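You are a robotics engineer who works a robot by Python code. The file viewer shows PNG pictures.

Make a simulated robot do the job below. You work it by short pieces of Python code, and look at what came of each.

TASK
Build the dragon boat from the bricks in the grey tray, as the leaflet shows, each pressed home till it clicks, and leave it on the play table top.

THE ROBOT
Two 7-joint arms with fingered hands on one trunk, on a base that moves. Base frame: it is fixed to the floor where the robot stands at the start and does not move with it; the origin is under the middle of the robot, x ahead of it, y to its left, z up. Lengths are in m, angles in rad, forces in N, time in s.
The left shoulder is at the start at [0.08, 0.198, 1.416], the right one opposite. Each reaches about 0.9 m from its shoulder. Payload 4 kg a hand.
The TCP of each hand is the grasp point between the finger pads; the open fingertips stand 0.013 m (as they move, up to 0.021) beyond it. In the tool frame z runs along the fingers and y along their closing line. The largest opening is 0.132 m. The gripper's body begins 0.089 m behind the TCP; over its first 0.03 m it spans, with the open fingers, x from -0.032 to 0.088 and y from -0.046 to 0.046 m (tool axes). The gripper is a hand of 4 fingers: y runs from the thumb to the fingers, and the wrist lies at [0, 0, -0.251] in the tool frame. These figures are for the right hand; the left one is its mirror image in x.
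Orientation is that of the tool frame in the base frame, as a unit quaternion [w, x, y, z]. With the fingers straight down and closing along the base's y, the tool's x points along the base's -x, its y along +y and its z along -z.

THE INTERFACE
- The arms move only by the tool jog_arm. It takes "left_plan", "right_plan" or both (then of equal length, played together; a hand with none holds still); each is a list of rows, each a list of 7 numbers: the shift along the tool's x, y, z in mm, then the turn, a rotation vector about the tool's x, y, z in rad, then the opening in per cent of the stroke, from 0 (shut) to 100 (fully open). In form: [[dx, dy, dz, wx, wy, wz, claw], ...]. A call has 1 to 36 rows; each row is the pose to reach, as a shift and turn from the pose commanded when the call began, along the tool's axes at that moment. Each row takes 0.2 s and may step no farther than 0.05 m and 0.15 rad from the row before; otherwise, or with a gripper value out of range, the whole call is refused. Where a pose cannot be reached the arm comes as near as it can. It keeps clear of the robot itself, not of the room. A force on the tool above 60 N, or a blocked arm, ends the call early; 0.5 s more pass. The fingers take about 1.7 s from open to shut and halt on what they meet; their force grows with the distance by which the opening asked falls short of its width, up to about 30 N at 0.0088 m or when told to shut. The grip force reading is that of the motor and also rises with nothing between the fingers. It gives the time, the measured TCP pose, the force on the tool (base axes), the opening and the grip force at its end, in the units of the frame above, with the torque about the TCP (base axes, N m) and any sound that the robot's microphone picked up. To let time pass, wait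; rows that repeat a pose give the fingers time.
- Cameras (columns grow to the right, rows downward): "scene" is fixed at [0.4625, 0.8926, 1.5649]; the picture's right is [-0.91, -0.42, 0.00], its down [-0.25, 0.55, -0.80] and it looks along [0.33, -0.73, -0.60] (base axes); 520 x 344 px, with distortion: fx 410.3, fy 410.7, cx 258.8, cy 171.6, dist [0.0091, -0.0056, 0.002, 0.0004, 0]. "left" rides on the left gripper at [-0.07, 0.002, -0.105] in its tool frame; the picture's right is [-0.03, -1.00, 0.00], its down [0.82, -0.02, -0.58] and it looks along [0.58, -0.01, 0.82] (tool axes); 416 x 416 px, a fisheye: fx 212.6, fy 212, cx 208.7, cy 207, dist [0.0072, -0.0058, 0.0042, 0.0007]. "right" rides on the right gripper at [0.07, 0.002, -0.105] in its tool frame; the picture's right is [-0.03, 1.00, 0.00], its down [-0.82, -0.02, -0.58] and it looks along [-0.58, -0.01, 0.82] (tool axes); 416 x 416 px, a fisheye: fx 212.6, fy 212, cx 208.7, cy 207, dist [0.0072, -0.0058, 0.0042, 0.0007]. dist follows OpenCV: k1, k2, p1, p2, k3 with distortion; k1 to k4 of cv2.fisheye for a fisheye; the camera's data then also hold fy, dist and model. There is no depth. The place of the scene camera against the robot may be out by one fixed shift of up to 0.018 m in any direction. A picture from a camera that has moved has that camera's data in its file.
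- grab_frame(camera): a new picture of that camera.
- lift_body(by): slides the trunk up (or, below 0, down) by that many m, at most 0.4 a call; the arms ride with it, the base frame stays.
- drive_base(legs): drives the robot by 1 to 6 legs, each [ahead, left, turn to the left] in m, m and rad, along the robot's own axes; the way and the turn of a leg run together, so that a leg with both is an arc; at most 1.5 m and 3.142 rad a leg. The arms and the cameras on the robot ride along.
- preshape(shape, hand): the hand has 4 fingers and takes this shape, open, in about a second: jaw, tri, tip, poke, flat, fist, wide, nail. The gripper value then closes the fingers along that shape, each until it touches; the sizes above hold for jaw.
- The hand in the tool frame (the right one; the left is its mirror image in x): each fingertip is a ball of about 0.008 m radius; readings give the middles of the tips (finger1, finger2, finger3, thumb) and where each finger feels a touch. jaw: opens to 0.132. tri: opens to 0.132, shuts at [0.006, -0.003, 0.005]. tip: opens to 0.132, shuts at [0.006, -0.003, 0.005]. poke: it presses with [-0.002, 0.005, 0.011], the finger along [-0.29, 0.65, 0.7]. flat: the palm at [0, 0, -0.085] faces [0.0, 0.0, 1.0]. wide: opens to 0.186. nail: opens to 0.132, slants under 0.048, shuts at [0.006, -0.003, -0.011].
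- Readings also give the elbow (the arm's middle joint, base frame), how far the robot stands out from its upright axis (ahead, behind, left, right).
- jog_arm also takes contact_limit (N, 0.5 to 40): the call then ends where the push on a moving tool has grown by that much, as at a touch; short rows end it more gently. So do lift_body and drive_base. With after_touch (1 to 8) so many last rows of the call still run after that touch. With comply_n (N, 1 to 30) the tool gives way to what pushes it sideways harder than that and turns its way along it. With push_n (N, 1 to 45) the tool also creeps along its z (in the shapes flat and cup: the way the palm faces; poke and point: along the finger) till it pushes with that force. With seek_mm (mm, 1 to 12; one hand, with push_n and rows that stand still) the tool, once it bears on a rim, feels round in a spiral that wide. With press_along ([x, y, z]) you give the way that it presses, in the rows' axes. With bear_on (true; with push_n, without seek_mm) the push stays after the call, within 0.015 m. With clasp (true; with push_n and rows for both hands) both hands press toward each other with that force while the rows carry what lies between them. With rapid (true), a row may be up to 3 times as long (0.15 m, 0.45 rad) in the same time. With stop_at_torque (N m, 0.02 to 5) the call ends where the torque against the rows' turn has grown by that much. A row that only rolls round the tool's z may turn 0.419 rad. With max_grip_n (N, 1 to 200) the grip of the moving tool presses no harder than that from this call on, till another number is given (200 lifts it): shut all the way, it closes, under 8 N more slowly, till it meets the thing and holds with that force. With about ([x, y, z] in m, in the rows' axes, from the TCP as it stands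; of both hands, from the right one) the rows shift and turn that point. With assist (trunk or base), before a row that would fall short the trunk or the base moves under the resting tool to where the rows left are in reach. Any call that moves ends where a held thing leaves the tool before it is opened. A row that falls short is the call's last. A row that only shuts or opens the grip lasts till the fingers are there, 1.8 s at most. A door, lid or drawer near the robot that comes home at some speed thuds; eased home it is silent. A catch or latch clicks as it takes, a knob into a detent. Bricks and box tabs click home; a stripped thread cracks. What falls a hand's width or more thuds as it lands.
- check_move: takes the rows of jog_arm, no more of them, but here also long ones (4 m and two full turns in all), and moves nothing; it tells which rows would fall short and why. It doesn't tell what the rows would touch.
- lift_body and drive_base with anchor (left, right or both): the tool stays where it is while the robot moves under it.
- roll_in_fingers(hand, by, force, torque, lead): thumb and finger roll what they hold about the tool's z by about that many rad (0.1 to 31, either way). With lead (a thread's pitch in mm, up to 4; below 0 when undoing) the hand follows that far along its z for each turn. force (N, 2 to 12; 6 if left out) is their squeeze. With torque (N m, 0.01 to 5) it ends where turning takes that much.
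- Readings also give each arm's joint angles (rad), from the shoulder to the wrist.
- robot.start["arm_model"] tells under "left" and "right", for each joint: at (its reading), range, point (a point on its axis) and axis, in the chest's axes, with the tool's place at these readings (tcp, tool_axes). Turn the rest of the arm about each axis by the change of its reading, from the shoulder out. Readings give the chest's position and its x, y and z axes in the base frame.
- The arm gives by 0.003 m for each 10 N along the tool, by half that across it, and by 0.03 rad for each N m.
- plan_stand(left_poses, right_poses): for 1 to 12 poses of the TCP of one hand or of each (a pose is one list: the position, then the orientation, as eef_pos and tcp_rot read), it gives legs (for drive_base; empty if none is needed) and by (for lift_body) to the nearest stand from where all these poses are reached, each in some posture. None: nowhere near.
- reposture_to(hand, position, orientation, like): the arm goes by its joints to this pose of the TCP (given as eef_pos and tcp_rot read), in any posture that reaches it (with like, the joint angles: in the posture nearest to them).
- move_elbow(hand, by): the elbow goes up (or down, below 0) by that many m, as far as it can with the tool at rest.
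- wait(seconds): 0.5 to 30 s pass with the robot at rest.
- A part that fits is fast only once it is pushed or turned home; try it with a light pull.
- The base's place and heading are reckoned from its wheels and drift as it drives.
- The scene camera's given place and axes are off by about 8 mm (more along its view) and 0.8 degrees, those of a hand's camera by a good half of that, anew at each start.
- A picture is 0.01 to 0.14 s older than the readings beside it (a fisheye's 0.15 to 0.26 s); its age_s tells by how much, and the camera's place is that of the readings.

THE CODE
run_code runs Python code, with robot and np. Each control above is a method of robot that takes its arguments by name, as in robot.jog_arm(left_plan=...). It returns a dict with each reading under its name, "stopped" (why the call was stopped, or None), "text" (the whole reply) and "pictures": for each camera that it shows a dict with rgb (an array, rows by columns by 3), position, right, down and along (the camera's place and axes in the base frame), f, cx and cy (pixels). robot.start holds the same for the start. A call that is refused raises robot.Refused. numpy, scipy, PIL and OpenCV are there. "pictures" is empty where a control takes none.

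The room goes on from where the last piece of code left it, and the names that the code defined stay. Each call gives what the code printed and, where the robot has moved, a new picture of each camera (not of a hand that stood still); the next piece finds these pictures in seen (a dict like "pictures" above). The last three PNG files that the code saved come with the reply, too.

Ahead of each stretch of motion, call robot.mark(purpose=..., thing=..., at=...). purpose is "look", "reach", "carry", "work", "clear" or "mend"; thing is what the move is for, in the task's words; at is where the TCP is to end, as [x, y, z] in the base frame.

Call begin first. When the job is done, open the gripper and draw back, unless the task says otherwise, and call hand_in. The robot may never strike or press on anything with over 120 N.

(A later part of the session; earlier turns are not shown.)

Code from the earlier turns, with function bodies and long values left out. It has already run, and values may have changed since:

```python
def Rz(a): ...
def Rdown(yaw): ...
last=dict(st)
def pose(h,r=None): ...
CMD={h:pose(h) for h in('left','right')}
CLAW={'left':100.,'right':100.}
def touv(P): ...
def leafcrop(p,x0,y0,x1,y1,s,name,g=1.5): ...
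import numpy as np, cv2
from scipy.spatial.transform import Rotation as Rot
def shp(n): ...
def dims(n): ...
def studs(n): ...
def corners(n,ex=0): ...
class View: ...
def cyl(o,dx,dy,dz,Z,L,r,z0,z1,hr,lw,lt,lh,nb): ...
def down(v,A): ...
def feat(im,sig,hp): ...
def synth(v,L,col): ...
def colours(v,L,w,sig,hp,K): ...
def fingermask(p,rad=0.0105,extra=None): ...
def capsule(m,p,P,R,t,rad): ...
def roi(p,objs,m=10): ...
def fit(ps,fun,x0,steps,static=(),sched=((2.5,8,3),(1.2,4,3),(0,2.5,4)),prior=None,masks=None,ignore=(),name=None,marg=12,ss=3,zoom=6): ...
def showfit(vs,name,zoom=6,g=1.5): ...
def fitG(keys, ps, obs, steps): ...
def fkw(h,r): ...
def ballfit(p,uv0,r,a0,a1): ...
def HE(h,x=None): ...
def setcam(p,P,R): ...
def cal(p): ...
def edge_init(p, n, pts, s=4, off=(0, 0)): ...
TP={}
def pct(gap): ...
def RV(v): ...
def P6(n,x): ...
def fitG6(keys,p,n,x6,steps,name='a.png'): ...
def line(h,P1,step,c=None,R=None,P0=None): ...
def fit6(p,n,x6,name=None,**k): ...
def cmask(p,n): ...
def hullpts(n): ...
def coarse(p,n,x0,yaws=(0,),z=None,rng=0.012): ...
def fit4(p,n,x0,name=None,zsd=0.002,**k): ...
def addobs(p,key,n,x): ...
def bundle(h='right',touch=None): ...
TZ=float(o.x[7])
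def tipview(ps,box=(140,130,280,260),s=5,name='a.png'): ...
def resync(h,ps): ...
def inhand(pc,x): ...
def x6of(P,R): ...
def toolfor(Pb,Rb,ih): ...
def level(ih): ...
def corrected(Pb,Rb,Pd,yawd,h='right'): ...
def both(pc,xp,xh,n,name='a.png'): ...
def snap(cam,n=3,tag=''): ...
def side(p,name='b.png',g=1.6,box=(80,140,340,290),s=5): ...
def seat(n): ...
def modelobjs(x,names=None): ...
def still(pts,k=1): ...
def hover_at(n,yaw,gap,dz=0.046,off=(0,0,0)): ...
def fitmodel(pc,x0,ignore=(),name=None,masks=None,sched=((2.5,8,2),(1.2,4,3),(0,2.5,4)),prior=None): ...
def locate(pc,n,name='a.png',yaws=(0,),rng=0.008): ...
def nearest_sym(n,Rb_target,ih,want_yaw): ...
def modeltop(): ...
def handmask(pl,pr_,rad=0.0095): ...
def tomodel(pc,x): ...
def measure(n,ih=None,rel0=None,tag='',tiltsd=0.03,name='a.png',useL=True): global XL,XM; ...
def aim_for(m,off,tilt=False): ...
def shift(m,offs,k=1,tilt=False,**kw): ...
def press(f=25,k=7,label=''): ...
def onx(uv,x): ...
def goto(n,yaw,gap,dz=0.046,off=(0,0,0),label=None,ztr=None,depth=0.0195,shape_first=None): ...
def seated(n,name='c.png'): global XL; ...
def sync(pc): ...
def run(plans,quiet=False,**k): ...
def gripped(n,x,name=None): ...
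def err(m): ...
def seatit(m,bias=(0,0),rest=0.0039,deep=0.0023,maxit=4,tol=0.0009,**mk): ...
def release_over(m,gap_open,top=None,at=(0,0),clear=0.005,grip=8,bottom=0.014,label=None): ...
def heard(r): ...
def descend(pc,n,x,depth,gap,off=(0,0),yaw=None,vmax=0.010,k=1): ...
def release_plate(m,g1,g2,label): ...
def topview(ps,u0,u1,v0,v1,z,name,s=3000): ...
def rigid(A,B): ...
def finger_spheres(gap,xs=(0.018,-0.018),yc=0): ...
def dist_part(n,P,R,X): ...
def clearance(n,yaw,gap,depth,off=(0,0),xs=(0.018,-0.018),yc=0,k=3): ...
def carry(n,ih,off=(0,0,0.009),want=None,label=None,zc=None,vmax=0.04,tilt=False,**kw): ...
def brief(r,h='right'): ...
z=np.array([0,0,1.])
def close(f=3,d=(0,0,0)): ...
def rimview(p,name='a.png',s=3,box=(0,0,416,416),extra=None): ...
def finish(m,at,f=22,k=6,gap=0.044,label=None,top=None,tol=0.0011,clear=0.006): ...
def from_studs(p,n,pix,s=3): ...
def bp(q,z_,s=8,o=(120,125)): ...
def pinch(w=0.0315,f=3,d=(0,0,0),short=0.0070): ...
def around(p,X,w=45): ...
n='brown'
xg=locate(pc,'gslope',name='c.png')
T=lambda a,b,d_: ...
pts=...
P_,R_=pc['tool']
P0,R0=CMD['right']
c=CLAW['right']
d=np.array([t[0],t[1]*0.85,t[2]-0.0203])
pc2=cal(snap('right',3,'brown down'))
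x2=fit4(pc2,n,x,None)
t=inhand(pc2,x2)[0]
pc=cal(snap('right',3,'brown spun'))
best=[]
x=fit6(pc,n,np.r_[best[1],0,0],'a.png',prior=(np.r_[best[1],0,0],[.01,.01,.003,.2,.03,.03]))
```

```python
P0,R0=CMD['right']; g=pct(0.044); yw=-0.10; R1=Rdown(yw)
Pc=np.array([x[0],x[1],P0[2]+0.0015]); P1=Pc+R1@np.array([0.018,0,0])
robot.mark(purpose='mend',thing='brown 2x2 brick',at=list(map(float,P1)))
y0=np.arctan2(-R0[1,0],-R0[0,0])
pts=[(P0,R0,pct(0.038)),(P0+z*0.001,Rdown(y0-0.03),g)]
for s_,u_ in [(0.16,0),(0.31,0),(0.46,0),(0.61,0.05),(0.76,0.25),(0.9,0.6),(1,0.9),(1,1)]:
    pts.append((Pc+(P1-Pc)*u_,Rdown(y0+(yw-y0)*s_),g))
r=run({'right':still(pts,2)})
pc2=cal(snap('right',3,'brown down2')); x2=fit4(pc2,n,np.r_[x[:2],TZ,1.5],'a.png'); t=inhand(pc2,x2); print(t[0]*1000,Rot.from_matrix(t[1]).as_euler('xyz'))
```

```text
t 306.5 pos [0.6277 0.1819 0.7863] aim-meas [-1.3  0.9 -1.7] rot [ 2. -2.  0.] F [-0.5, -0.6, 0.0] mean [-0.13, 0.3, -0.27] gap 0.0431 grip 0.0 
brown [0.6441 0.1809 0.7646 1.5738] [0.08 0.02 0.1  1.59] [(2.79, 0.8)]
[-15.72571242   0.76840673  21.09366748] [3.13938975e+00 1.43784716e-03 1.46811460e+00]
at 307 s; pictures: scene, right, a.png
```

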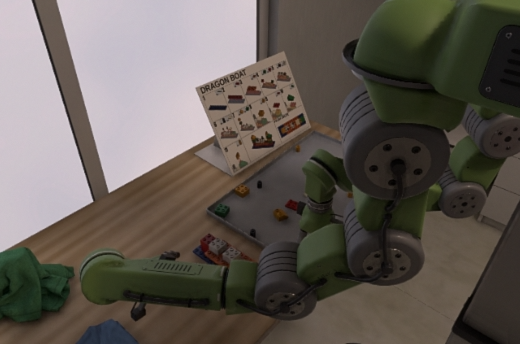

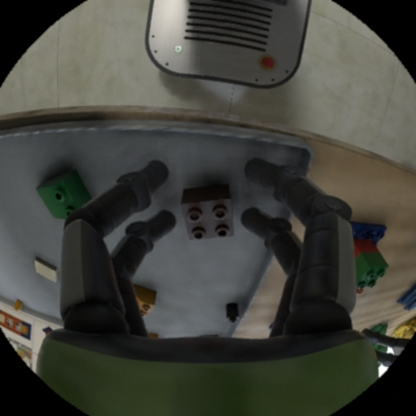

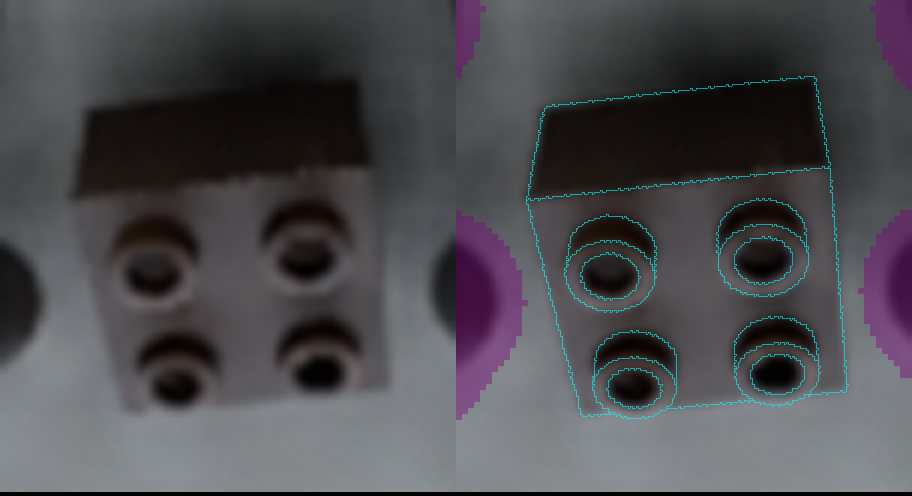

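```python
P0,R0=CMD['right']; R1=Rz(0.10)@R0; P1=P0+R0@np.array([-0.0162,0.0006,0.0006])+R1@np.array([0.018,0,0])
r=run({'right':[(P1,R1,CLAW['right']),(P1,R1,pct(0.0245)),(P1,R1,pct(0.0245))]},max_grip_n=3); print(r['right_fingertips'])
ih=gripped(n,x2,'a.png'); print(Rot.from_matrix(ih[1]).as_euler('xyz'))
```

```text
t 308.1 pos [0.6253 0.1815 0.7851] aim-meas [-0.7  0.3 -1.1] rot [ 0. -4.  2.] F [0.0, 0.7, 1.1] mean [0.13, -0.11, 0.21] gap 0.0243 grip 0.1 
   | right_touch: [-, [-0.0189, 0.0153, 0.0063], [-0.0184, -0.0151, 0.0059], -]
[[0.0182, 0.0206, 0.0053], [-0.0182, 0.0218, 0.0058], [-0.0183, -0.0215, 0.0053], [0.0186, -0.0202, 0.0054]]
brown [ 6.4380e-01  1.8130e-01  7.6350e-01  1.5669e+00 -6.9000e-03 -8.0000e-04] [0.12 0.07 0.13 1.84 2.91 2.49] [(2.79, 0.78)]
   in hand [-18.4   0.1  21.1]
[ 3.13746373 -0.00571426  1.57318059]
at 308 s; pictures: scene, right, a.png
```

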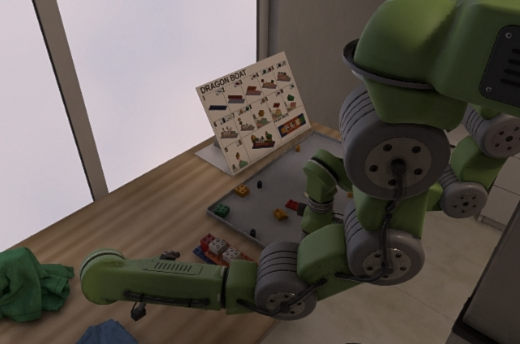

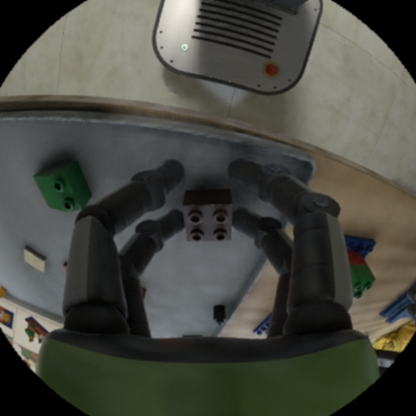

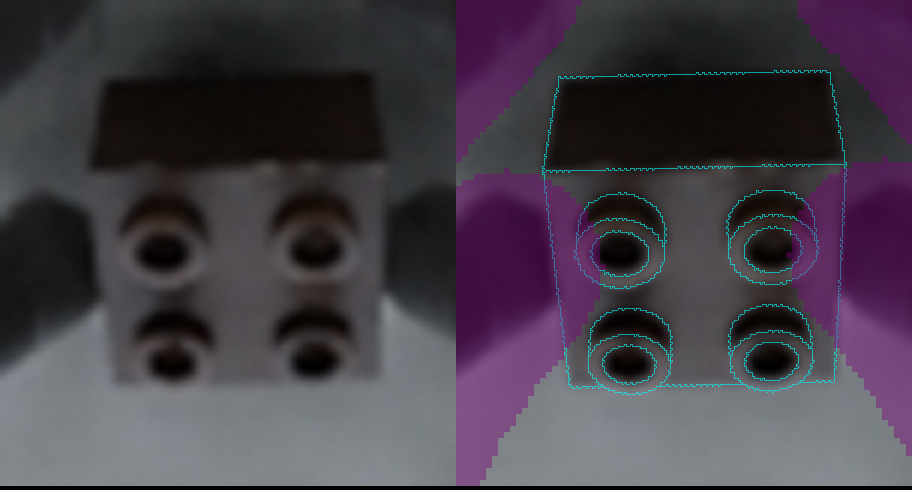

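```python
P0,R0=CMD['right']; r=run({'right':[(P0,R0,pct(0.0208))]},max_grip_n=3); print(r['right_fingertips'])
r,ih=carry(n,(ih[0]+np.array([-0.0003,0,0.0005]),ih[1]),off=(-0.003,0,0.012),label='brown 2x2 brick')
print(r['right_fingertips'])
m=measure(n,ih,tiltsd=0.06)
side(m['pl'])
```

```text
t 308.7 pos [0.6252 0.1815 0.785 ] aim-meas [-0.6  0.3 -1. ] rot [ 0. -4.  2.] F [-0.2, 0.7, 0.2] mean [-0.36, -0.04, 0.21] gap 0.0223 grip 0.1 
   | right_touch: [-, [-0.0179, 0.0167, 0.0059], [-0.0181, -0.016, 0.0054], -]
[[0.0171, 0.0159, 0.0042], [-0.0182, 0.0218, 0.0058], [-0.0183, -0.0215, 0.0053], [0.0187, -0.0175, 0.0047]]
t 311.3 pos [0.7363 0.3191 0.8249] aim-meas [-1.9  1.7  0.5] rot [-2. -2. -3.] F [0.7, -0.3, -0.6] mean [0.13, 0.04, -0.37] gap 0.0215 grip 0.0 
   | right_touch: [-, [-0.0172, 0.0164, 0.0056], [-0.018, -0.0161, 0.0066], -]
[[0.018, 0.0187, 0.0056], [-0.0175, 0.0212, 0.0067], [-0.0181, -0.0208, 0.0057], [0.0194, -0.0183, 0.0049]]
model R [ 7.9660e-01  3.0510e-01  7.6010e-01  2.8842e+00 -8.0000e-04  1.1000e-03] [(3.36, 0.8)] L-R mm [-0.9 -0.4 -1.8 -0.5] [(3.57, 0.62)]
brown off seat mm: right only [-4.9   0.95 12.28] [ 7. -2.  4.]  both [-4.24  0.99 12.95] yaw,tilt mrad [ 5.  0. -1.] sd [0.07 0.06 0.06 1.85 2.83 2.11] [(2.58, 0.85), (3.55, 0.83)]
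   in hand [-17.9   0.2  20.5]
at 311 s; pictures: scene, right, a.png, b.png
```

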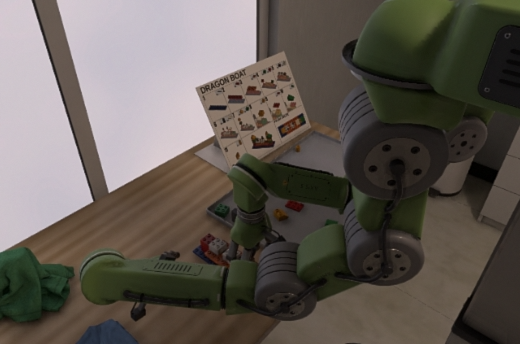

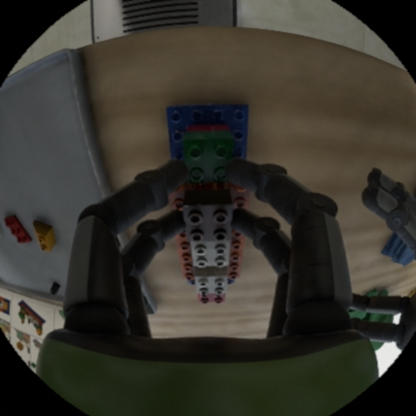

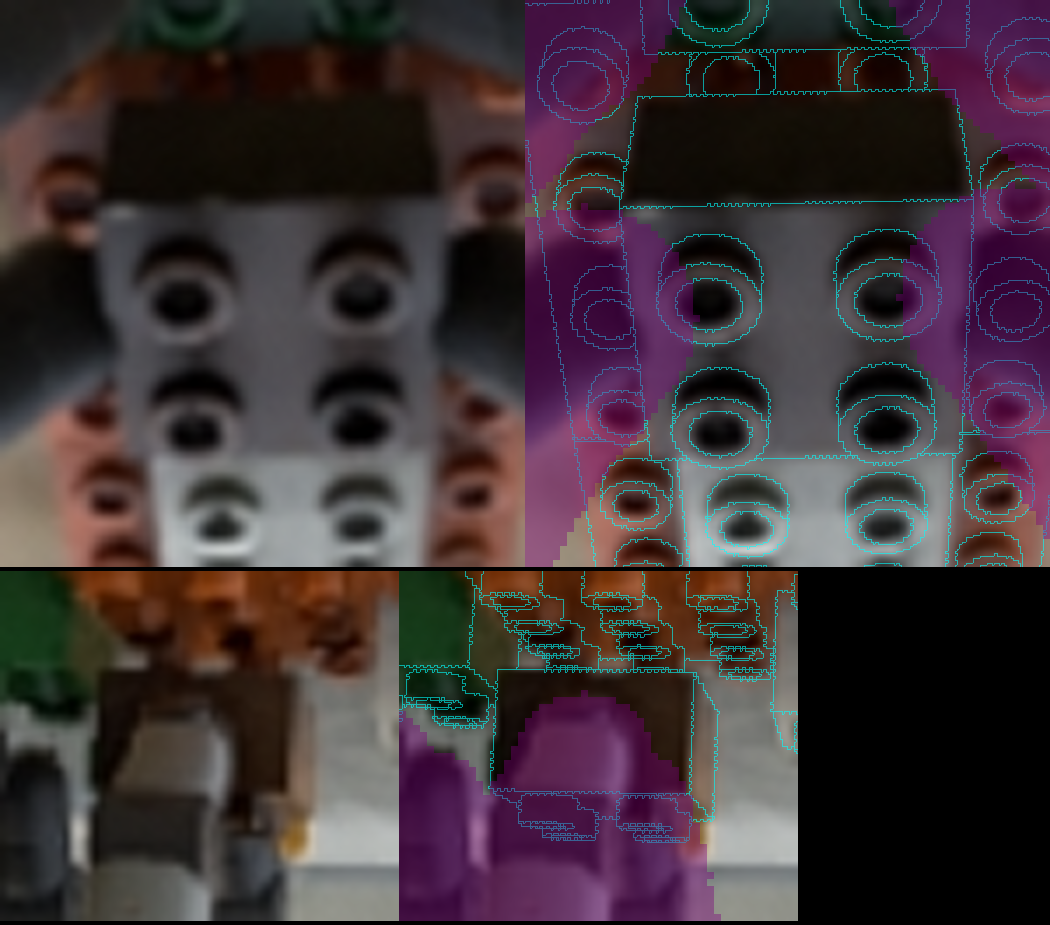

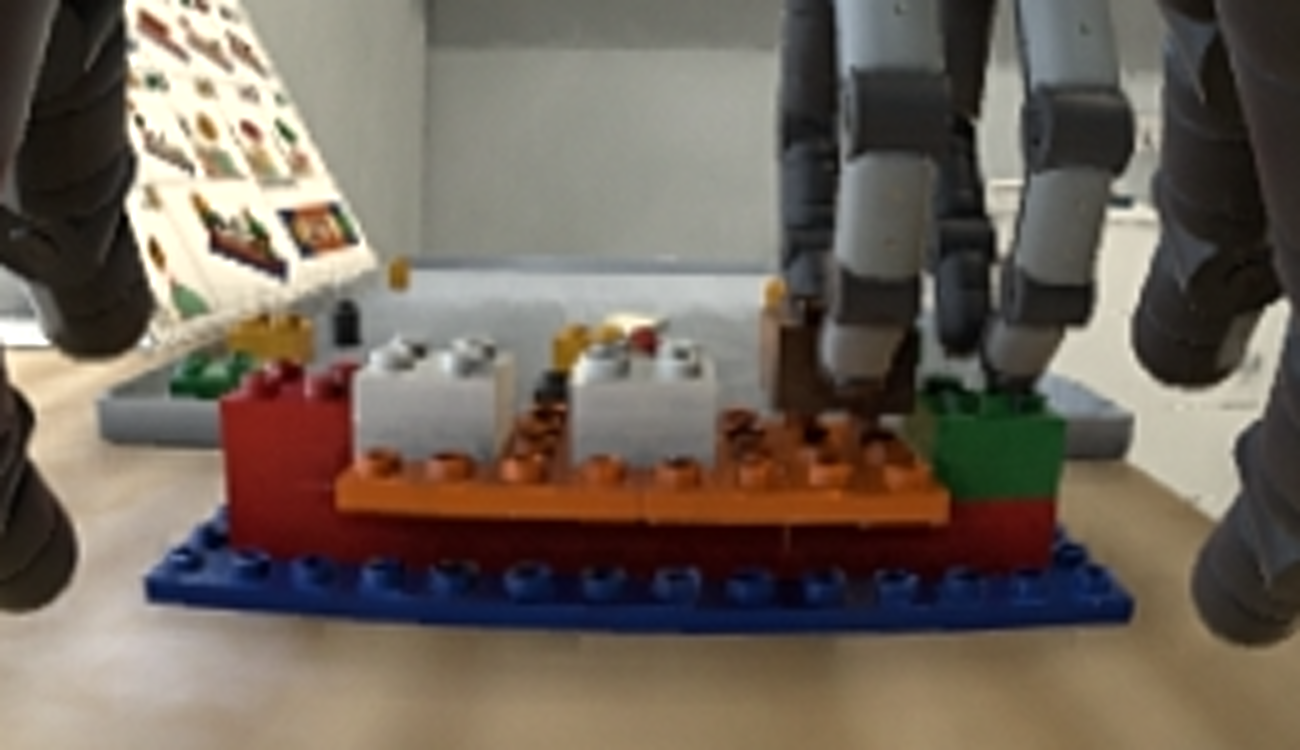

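```python
shift(m,[(-0.003,0.0006,0.010),(-0.0012,0.0002,0.0082),(-0.0007,0.0001,0.0072)],3)
m=measure(n,m['ih'],tiltsd=0.06,name=None); e,ey=err(m)
if max(abs(e[0]+0.0002),abs(e[1]))<0.0016:
    tx,ty=-0.0002+0.2*(e[0]+0.0002),0.2*e[1]
    shift(m,[(tx,ty,e[2]-0.0006),(tx,ty,0.0050),(tx,ty,0.0035),(tx,ty,0.0023)],2)
    m=measure(n,m['ih'],tiltsd=0.06,name=None)
print(err(m),last['right_fingertips']); side(m['pl'])
```

```text
t 313.0 pos [0.731  0.323  0.8197] aim-meas [ 0.3 -0.3 -0. ] rot [ 2. -2.  3.] F [-0.6, -0.3, -0.1] mean [0.45, 0.07, -0.05] gap 0.0213 grip 0.0 
   | right_touch: [-, [-0.018, 0.0159, 0.0064], [-0.0183, -0.0158, 0.0061], -]
model R [ 0.7957  0.3054  0.7595  2.8813 -0.0042  0.0034] [(3.18, 0.82)] L-R mm [-0.3 -0.3 -1.3  2.4] [(3.48, 0.62)]
brown off seat mm: right only [ 0.6  -0.2   7.11] [-0. -7.  6.]  both [ 0.53 -0.31  7.1 ] yaw,tilt mrad [  2. -12.   8.] sd [0.08 0.07 0.07 1.98 3.06 2.08] [(2.81, 0.82), (3.12, 0.77)]
   in hand [-18.1   0.4  20.5]
t 314.7 pos [0.734  0.321  0.8161] aim-meas [-2.2  1.3 -1.2] rot [-0. -2.  0.] F [0.2, -0.6, 4.0] mean [-0.03, -0.23, 2.64] gap 0.0205 grip 0.0 
   | right_touch: [[0.0193, 0.0152, 0.0113], [-0.0183, 0.0159, 0.0052], [-0.0182, -0.016, 0.006], [0.0195, -0.0141, 0.0101]]
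model R [ 7.9640e-01  3.0520e-01  7.5930e-01  2.8819e+00 -3.0000e-04  4.4000e-03] [(3.16, 0.83)] L-R mm [-1.3 -0.2 -0.8 -0.2] [(3.48, 0.63)]
brown off seat mm: right only [-1.69  0.14  3.38] [ -3. -10.   4.]  both [-0.86  0.03  4.1 ] yaw,tilt mrad [  0. -14.  -6.] sd [0.08 0.06 0.07 1.93 2.86 2.03] [(2.77, 0.82), (3.52, 0.69)]
   in hand [-18.    0.4  20.6]
(array([-8.55664747e-04,  3.39955712e-05,  4.10448639e-03]), np.float64(3.223993937420137e-06)) [[0.018, 0.0187, 0.0056], [-0.0175, 0.0212, 0.0067], [-0.0181, -0.0208, 0.0057], [0.0192, -0.0186, 0.005]]
at 315 s; pictures: scene, right, b.png
```

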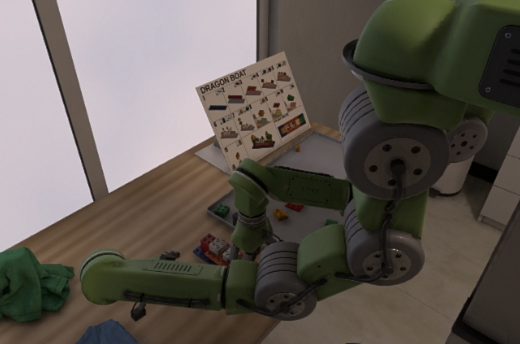

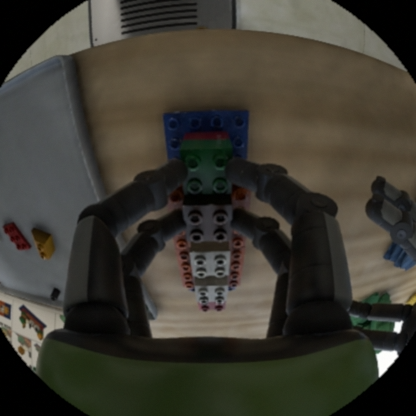

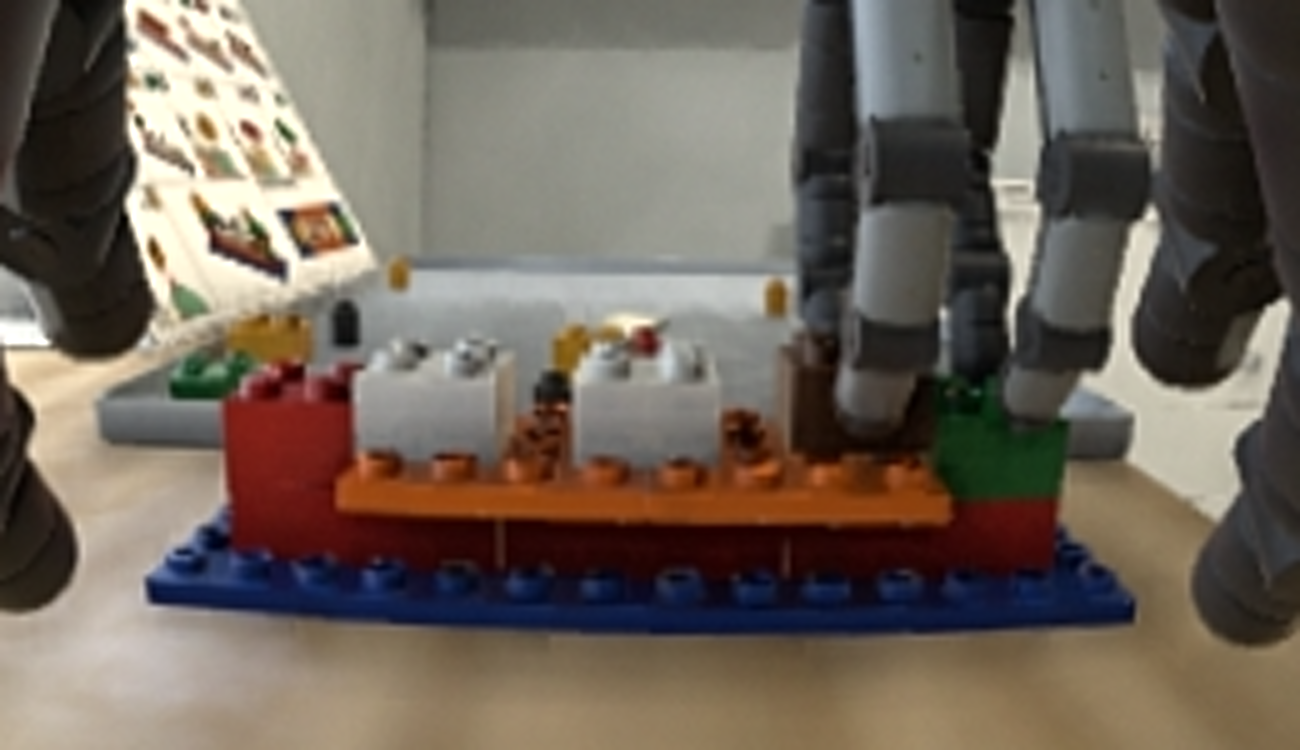

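```python
e,ey=err(m)
shift(m,[(e[0]+0.0002,0,0.0064),(0.0001,0,0.0066),(0.0001,0,0.0050),(0.0001,0,0.0037)],2)
m=measure(n,m['ih'],tiltsd=0.06,name='a.png')
print(err(m),last['right_fingertips']); side(m['pl'])
```

```text
t 316.4 pos [0.7305 0.3221 0.816 ] aim-meas [ 0.4  0.5 -1.5] rot [-0. -2. -2.] F [0.4, 0.6, 3.7] mean [0.62, 0.01, 3.5] gap 0.0204 grip 0.1 
   | right_touch: [[0.019, 0.0147, 0.0117], [-0.0185, 0.0151, 0.0063], [-0.018, -0.0156, 0.0058], [0.0199, -0.0141, 0.0098]]
model R [ 7.9530e-01  3.0550e-01  7.5940e-01  2.8835e+00 -3.5000e-03  2.0000e-03] [(3.19, 0.83)] L-R mm [-0.2  0.1 -1.2 -2.4] [(3.53, 0.63)]
brown off seat mm: right only [ 0.95 -0.09  4.66] [ -2.  -8. -21.]  both [0.19 0.01 3.91] yaw,tilt mrad [ -2.  -4. -15.] sd [0.07 0.06 0.06 1.87 2.82 2.15] [(2.9, 0.82), (3.38, 0.66)]
   in hand [-17.8   0.3  20.5]
(array([1.89704533e-04, 8.22507913e-06, 3.91200852e-03]), np.float64(3.905927113170082e-05)) [[0.0177, 0.0186, 0.005], [-0.0175, 0.0212, 0.0067], [-0.0177, -0.0202, 0.0063], [0.0179, -0.0178, 0.0061]]
at 316 s; pictures: scene, a.png, b.png
```

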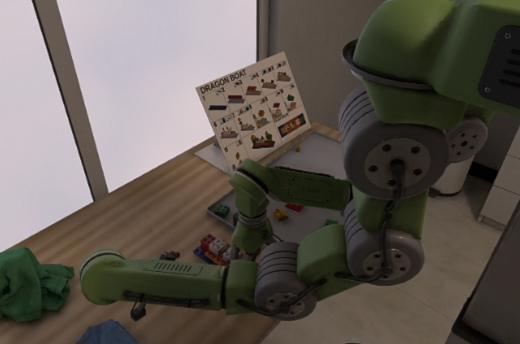

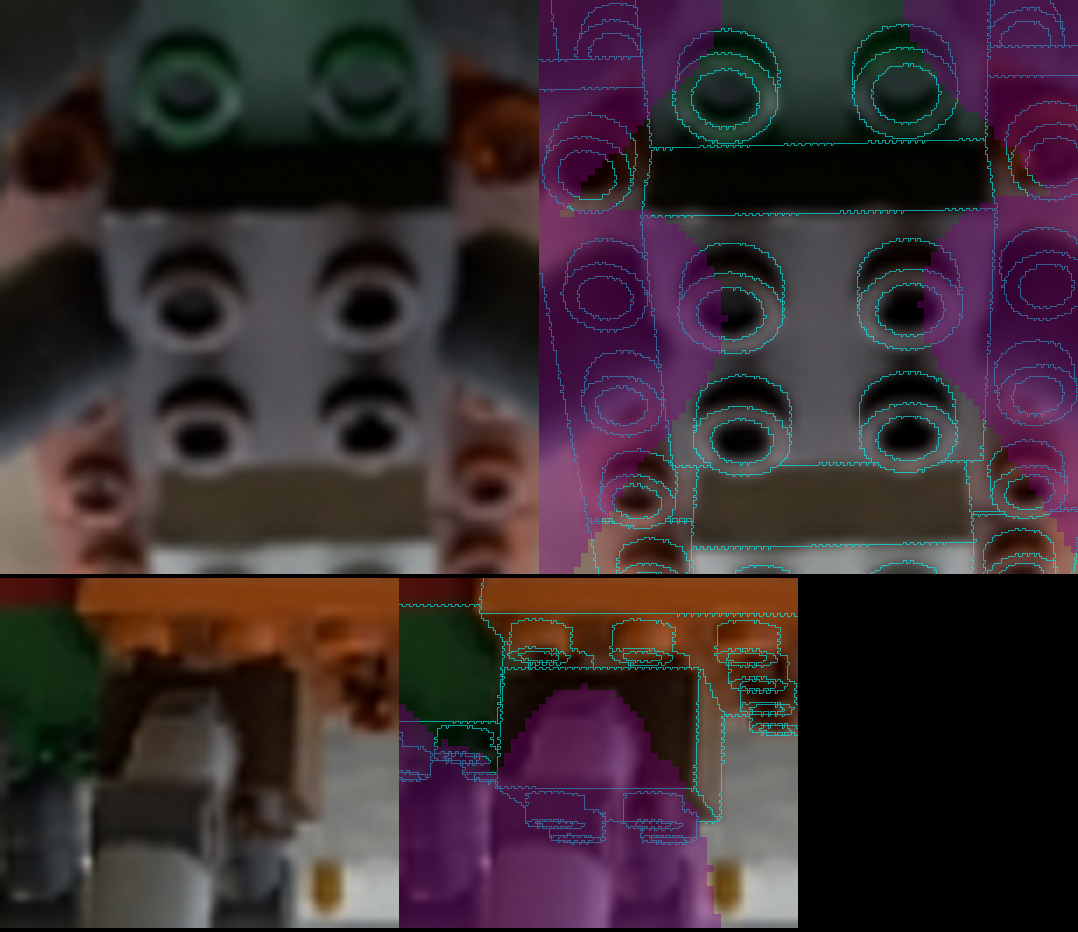

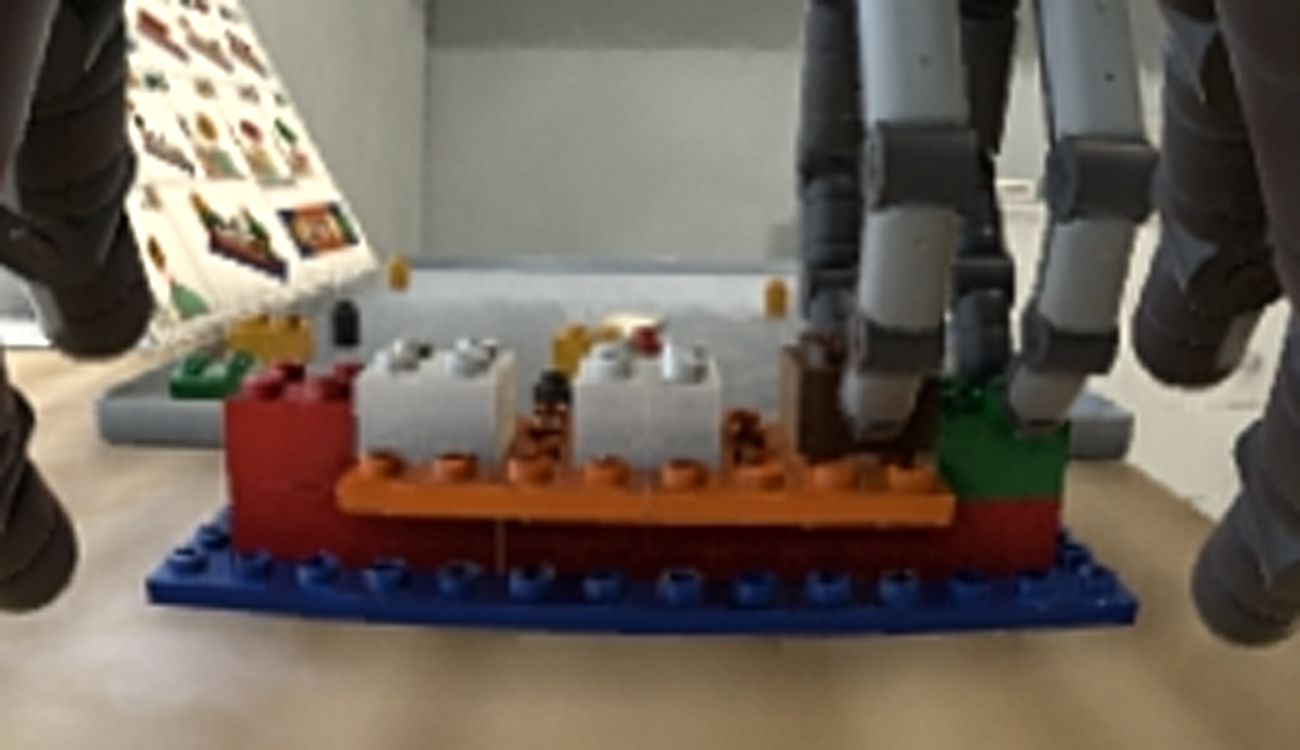

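```python
def release2(m,at,gap=0.043,w=0.0315,top=None,label=None,clear=0.007):
    n=m['n']; P0,R0=CMD['right']; t=m['ih'][0]; go=pct(gap); F=max(0,last.get('right_mean force',last['right_force'])[2]); u=F*4.5e-4
    top=dims(n)[2]+(0.0044 if studs(n) else 0) if top is None else top
    up=top-t[2]+0.0152+clear+u; sh=R0@np.array([t[0]-at[0],t[1]-at[1],0])
    robot.mark(purpose='work',thing=label,at=list(map(float,P0+z*(up-0.010)+sh)))
    pts=[(P0+z*u*0.3,R0,pct(w+0.0005)),(P0+z*(u+0.0003),R0,pct((w+gap)/2+0.001)),(P0+z*(u+0.002),R0,go),(P0+z*(u+0.006),R0,go),(P0+z*up*0.65+sh*0.3,R0,go),(P0+z*up+sh,R0,go),(P0+z*(up+0.001)+sh,R0,go*0.5),(P0+z*up+sh,R0,0),(P0+z*up+sh,R0,0)]
    return run({'right':pts},max_grip_n=8)
def finish(m,at,f=31,k=9,gap=0.043,label=None,top=None,tol=0.0011,w=0.0315):
    n=m['n']; r=release2(m,at,gap,w,top,label)
    m2=measure(n,rel0=m['rel'],tiltsd=0.06); e,ey=err(m2)
    if max(abs(e[0]),abs(e[1]),ey)<tol and e[2]<0.0045 and np.abs(m2['rel'][4:]).max()<0.08:
        r=press(f,k,label); print(r['right_fingertips'])
        side(cal(snap('left',3,n+' pressed'))); return m2,('click' in r['text'])
    side(m2['pl']); print('NOT PRESSED'); return m2,False
m2,done=finish(m,(-0.019,0),label='brown 2x2 brick'); print(done)
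```

```text
t 318.9 pos [0.7311 0.3229 0.8407] aim-meas [-1.3  0.3  0.7] rot [-0. -2.  0.] F [-0.2, 0.0, -0.3] mean None gap 0.0278 grip 7.8 
   | right_touch: [-, [-0.0177, 0.0155, 0.005], [-0.0184, -0.0162, 0.0051], -]
model R [ 7.9480e-01  3.0570e-01  7.6000e-01  2.8843e+00 -3.2000e-03  2.2000e-03] [(3.5, 0.57)] L-R mm [-0.  -0.5 -1.8 -3. ] [(3.42, 0.65)]
brown off seat mm: right only [-17.02  -8.08  -1.41] [133. -80. 103.]  both [-17.33  -6.02  -3.63] yaw,tilt mrad [34. 28. 37.] sd [ 0.18  0.28  0.21  8.74 12.52 10.11] [(5.49, 0.25), (4.55, 0.42)]
   in hand [-35.9   5.5  52.8]
NOT PRESSED
False
at 322 s; pictures: scene, right, a.png, b.png
```

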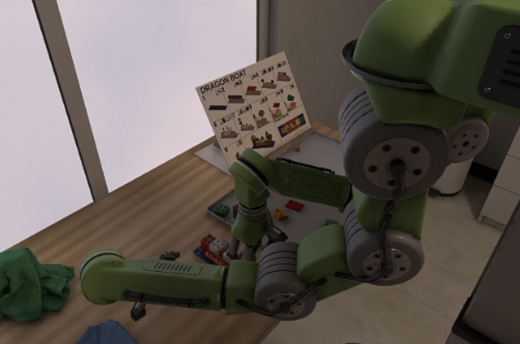

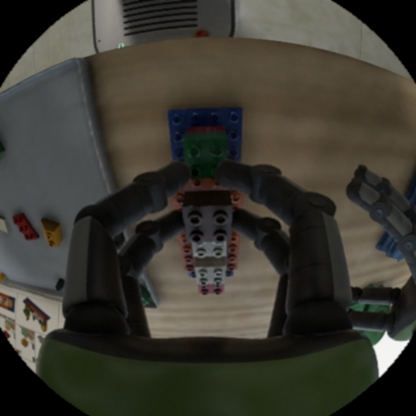

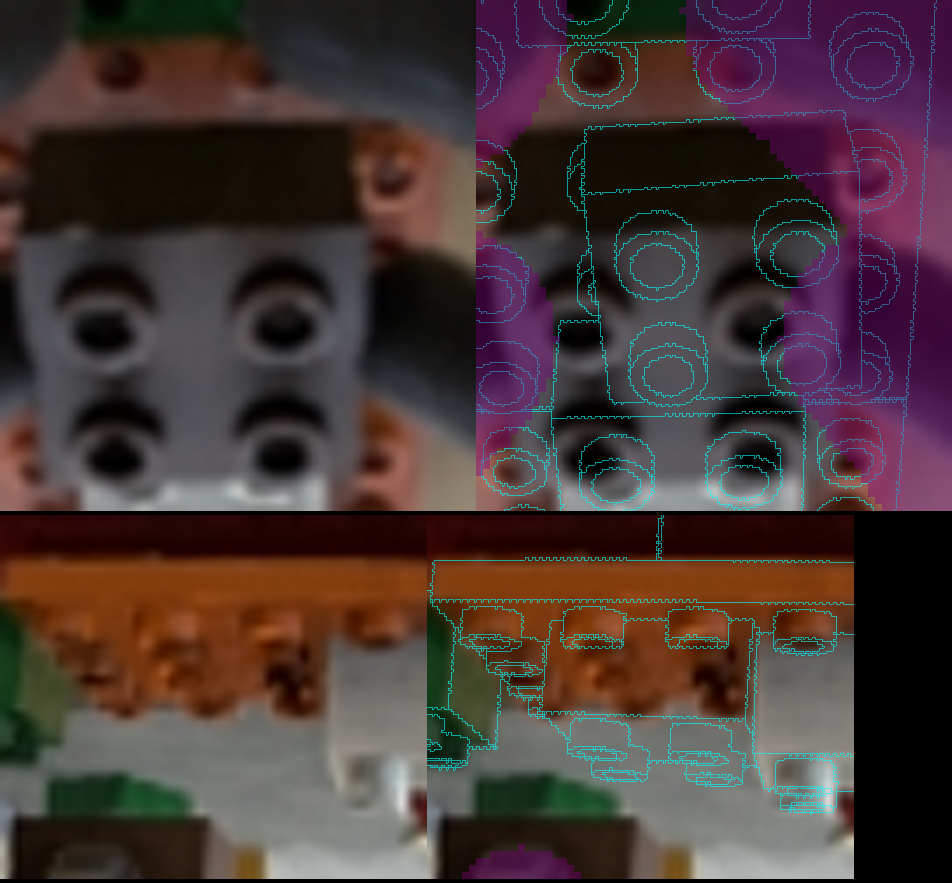

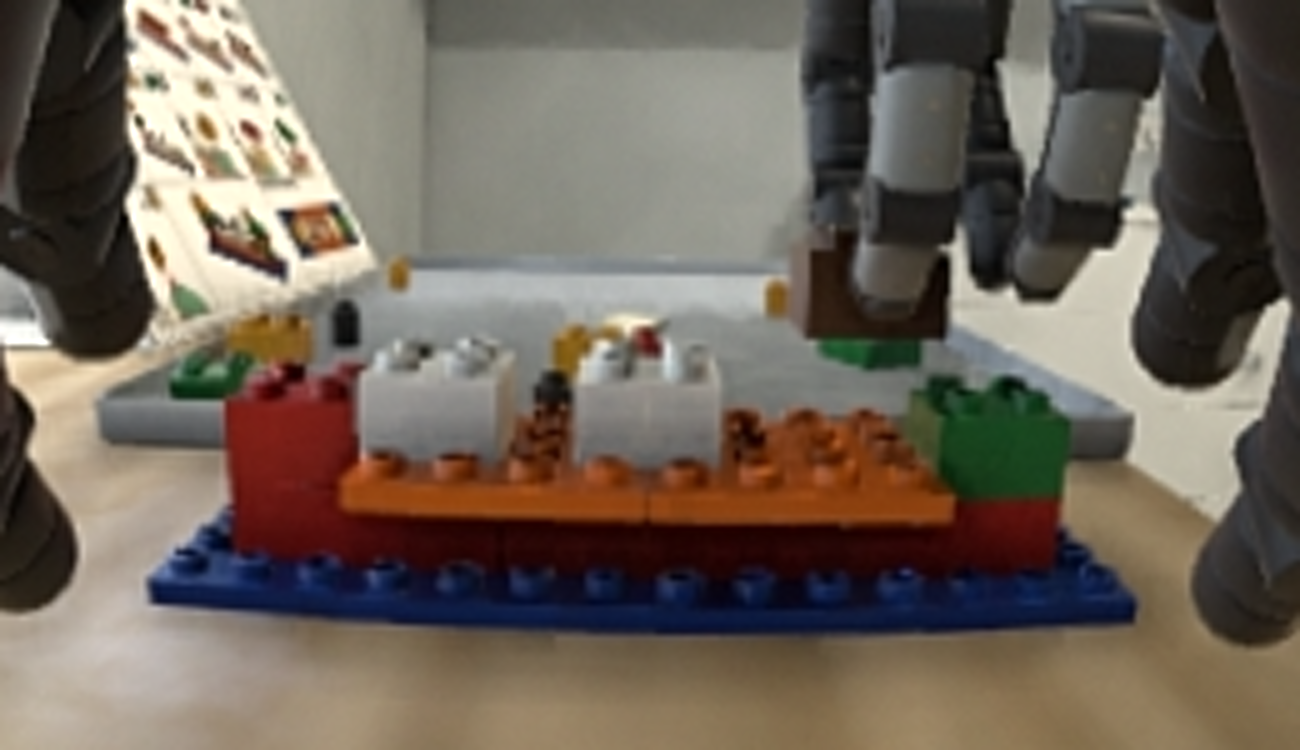

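```python
print(last['right_fingertips'])
ihb=m['ih']; m=measure(n,ihb,tiltsd=0.06,name=None); e,ey=err(m)
robot.mark(purpose='mend',thing='brown 2x2 brick',at=list(map(float,aim_for(m,(0,0,0.0035))[0])))
pts=[(*aim_for(m,o),c_) for o,c_ in [((-0.0003,0,0.023),0),((-0.001,0,0.017),0),((-0.001,0,0.0145),0),((-0.001,0,0.0145),pct(0.024)),((-0.001,0,0.0145),pct(0.024)),((-0.001,0,0.0145),pct(0.024))]]
r=run({'right':pts},max_grip_n=3); print(r['right_fingertips'])
m=measure(n,m['ih'],tiltsd=0.06,name='a.png'); side(m['pl'])
```

```text
[[0.0182, 0.0125, 0.0019], [-0.0181, 0.0212, 0.0042], [-0.0174, -0.0221, 0.0043], [0.0178, -0.018, 0.0031]]
model R [ 7.9480e-01  3.0570e-01  7.6000e-01  2.8839e+00 -4.5000e-03  2.2000e-03] [(3.19, 0.8)] L-R mm [-0.1 -0.7 -1.9 -2.9] [(3.55, 0.64)]
brown off seat mm: right only [-0.74 -0.16 28.09] [-7.  5.  0.]  both [-0.27 -0.2  28.69] yaw,tilt mrad [-6.  4.  1.] sd [0.08 0.06 0.09 1.76 2.56 1.88] [(2.59, 0.85), (9.25, 0.15)]
   in hand [-18.9  -0.2  20.5]
t 331.7 pos [0.7301 0.3227 0.8275] aim-meas [ 0.3  0.  -0.3] rot [-1. -4. -4.] F [0.1, 0.2, -0.2] mean [-0.05, 0.0, -0.37] gap 0.0313 grip 3.0 
   | right_touch: [-, [-0.0179, 0.0161, 0.005], [-0.018, -0.0167, 0.0053], -]
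[[0.018, 0.02, 0.0039], [-0.0184, 0.0216, 0.0047], [-0.0174, -0.0221, 0.0043], [0.0177, -0.0222, 0.0028]]
model R [ 7.9440e-01  3.0560e-01  7.6000e-01  2.8857e+00 -1.0000e-03  2.3000e-03] [(3.15, 0.81)] L-R mm [ 0.4 -0.6 -1.9 -3.1] [(3.53, 0.63)]
brown off seat mm: right only [-0.51 -1.3  14.75] [2. 1. 1.]  both [ 0.48 -1.52 15.76] yaw,tilt mrad [ 4. -8. -6.] sd [0.07 0.06 0.06 2.03 2.89 2.1 ] [(2.87, 0.81), (4.24, 0.62)]
   in hand [-17.9   0.4  19.8]
at 334 s; pictures: scene, right, a.png, b.png
```

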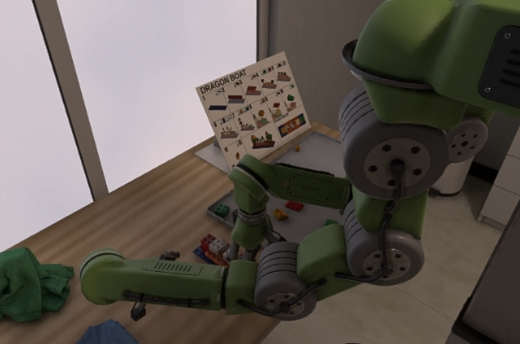

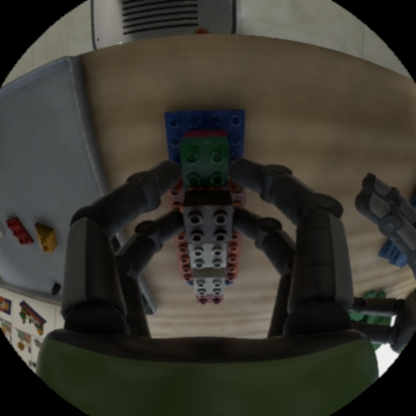

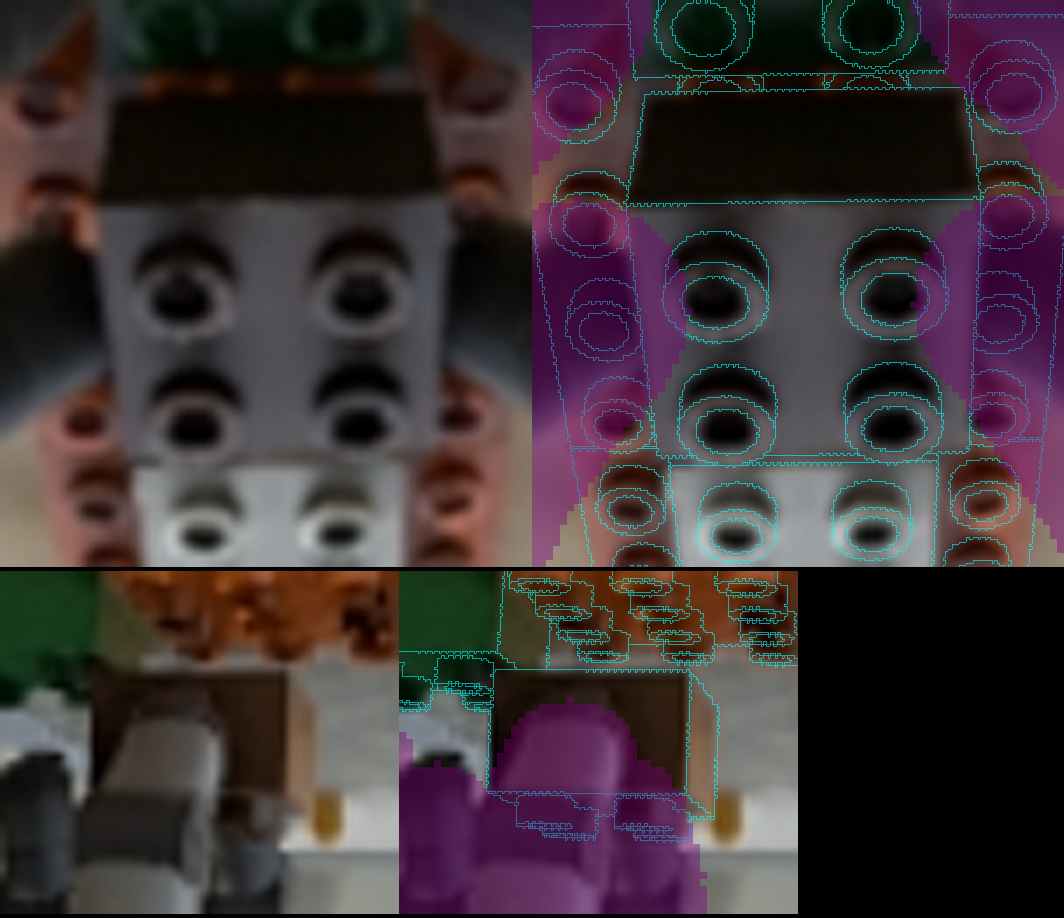

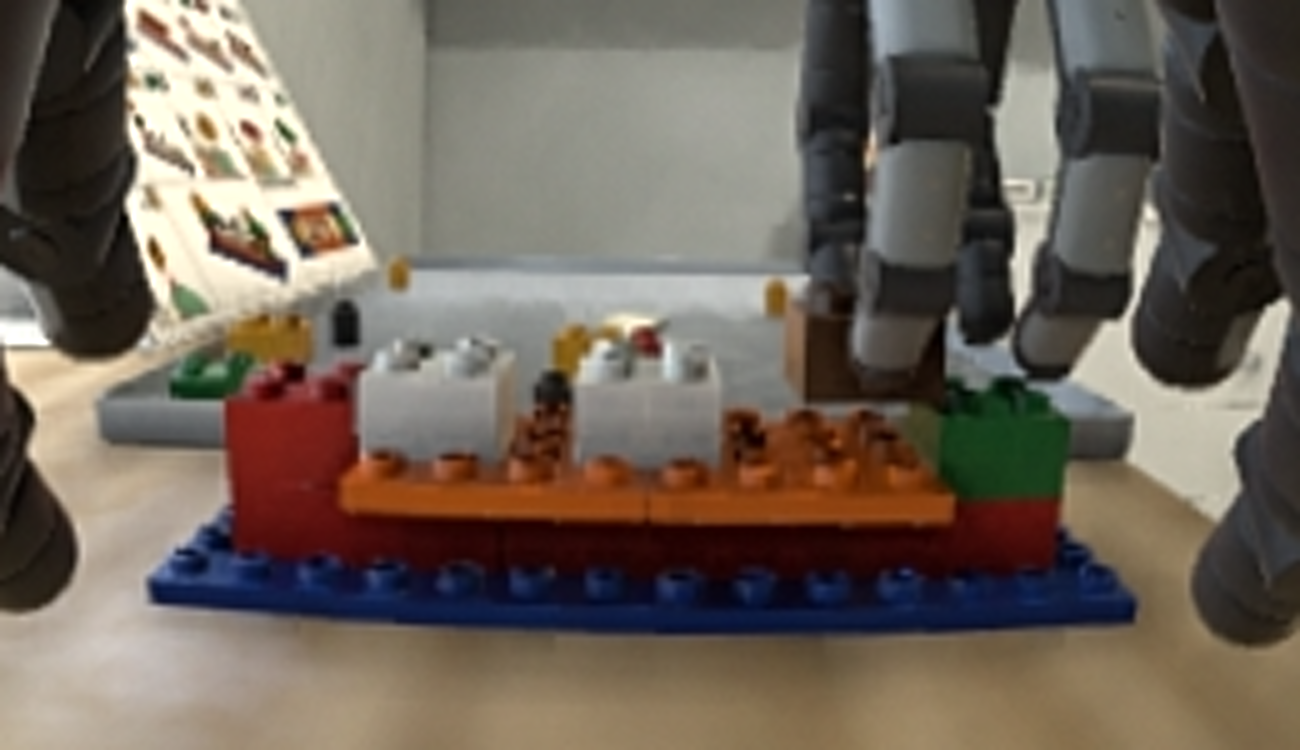

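```python
shift(m,[(-0.0012,-0.0006,0.0150),(-0.0012,-0.0003,0.011),(-0.0006,-0.0002,0.0075),(-0.0003,-0.0002,0.0058)],3)
m=measure(n,m['ih'],tiltsd=0.06,name=None)
m,ok=seatit(m,bias=(0,0),maxit=2,tiltsd=0.06); print(ok,err(m),last['right_fingertips']); side(m['pl'])
```

```text
t 337.9 pos [0.7305 0.3217 0.8181] aim-meas [ 0.3 -0.4 -0.9] rot [-1. -6.  1.] F [-1.0, 0.4, 0.4] mean [0.06, -0.19, 0.03] gap 0.0311 grip 3.5 
   | right_touch: [-, [-0.0177, 0.0163, 0.0051], [-0.0176, -0.0158, 0.0057], -]
model R [ 7.9390e-01  3.0600e-01  7.5990e-01  2.8842e+00 -1.8000e-03  5.0000e-03] [(3.41, 0.82)] L-R mm [ 0.9 -0.9 -1.8 -1.4] [(3.63, 0.63)]
brown off seat mm: right only [-1.52  0.57  5.67] [-6.  3.  3.]  both [-0.66  0.52  6.44] yaw,tilt mrad [-6.  1. -6.] sd [0.08 0.06 0.07 1.77 2.8  2.07] [(2.87, 0.82), (3.82, 0.73)]
   in hand [-17.8   0.2  19.7]
t 343.8 pos [0.732  0.3221 0.8131] aim-meas [-1.6 -0.4 -0. ] rot [-2.  0.  1.] F [-0.6, 1.3, 3.4] mean [-0.07, 0.09, 3.52] gap 0.0316 grip 3.0 
   | right_touch: [[0.0178, 0.0162, 0.0086], [-0.0182, 0.016, 0.0061], [-0.0183, -0.0167, 0.0053], -]
model R [ 0.7948  0.3054  0.7598  2.8823 -0.0033  0.0032] [(3.28, 0.79)] L-R mm [ 0.1 -0.4 -1.6 -2. ] [(3.41, 0.63)]
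brown off seat mm: right only [-1.44  0.13  3.83] [  7.   9. -10.]  both [-1.03  0.12  4.19] yaw,tilt mrad [  9.   8. -14.] sd [0.07 0.06 0.07 1.74 2.65 1.84] [(2.8, 0.83), (3.65, 0.63)]
   in hand [-17.7   0.   17.2]
t 349.4 pos [0.7311 0.3223 0.8136] aim-meas [-1.4 -0.1  0.6] rot [ 1. -4.  0.] F [0.0, -0.3, 1.2] mean [0.76, -0.18, 1.12] gap 0.0318 grip 2.9 
   | right_touch: [[0.0179, 0.0149, 0.0088], [-0.0179, 0.0153, 0.0046], [-0.0182, -0.0156, 0.0054], -]
model R [ 7.9510e-01  3.0470e-01  7.5980e-01  2.8839e+00 -2.2000e-03  2.9000e-03] [(3.17, 0.82)] L-R mm [-0.2  0.2 -1.6 -1.5] [(3.31, 0.63)]
brown off seat mm: right only [ 1.09 -0.07  4.55] [-3.  8. -8.]  both [0.15 0.02 3.74] yaw,tilt mrad [-4. 11.  3.] sd [0.07 0.06 0.07 1.81 2.86 1.95] [(2.95, 0.83), (3.51, 0.6)]
   in hand [-18.2  -0.1  17.6]
True (array([1.51462816e-04, 1.94606322e-05, 3.73647536e-03]), np.float64(6.58685776723505e-05)) [[0.0177, 0.021, 0.0042], [-0.0184, 0.0216, 0.0047], [-0.0174, -0.0221, 0.0043], [0.018, -0.0226, 0.0036]]
at 349 s; pictures: scene, right, b.png
```

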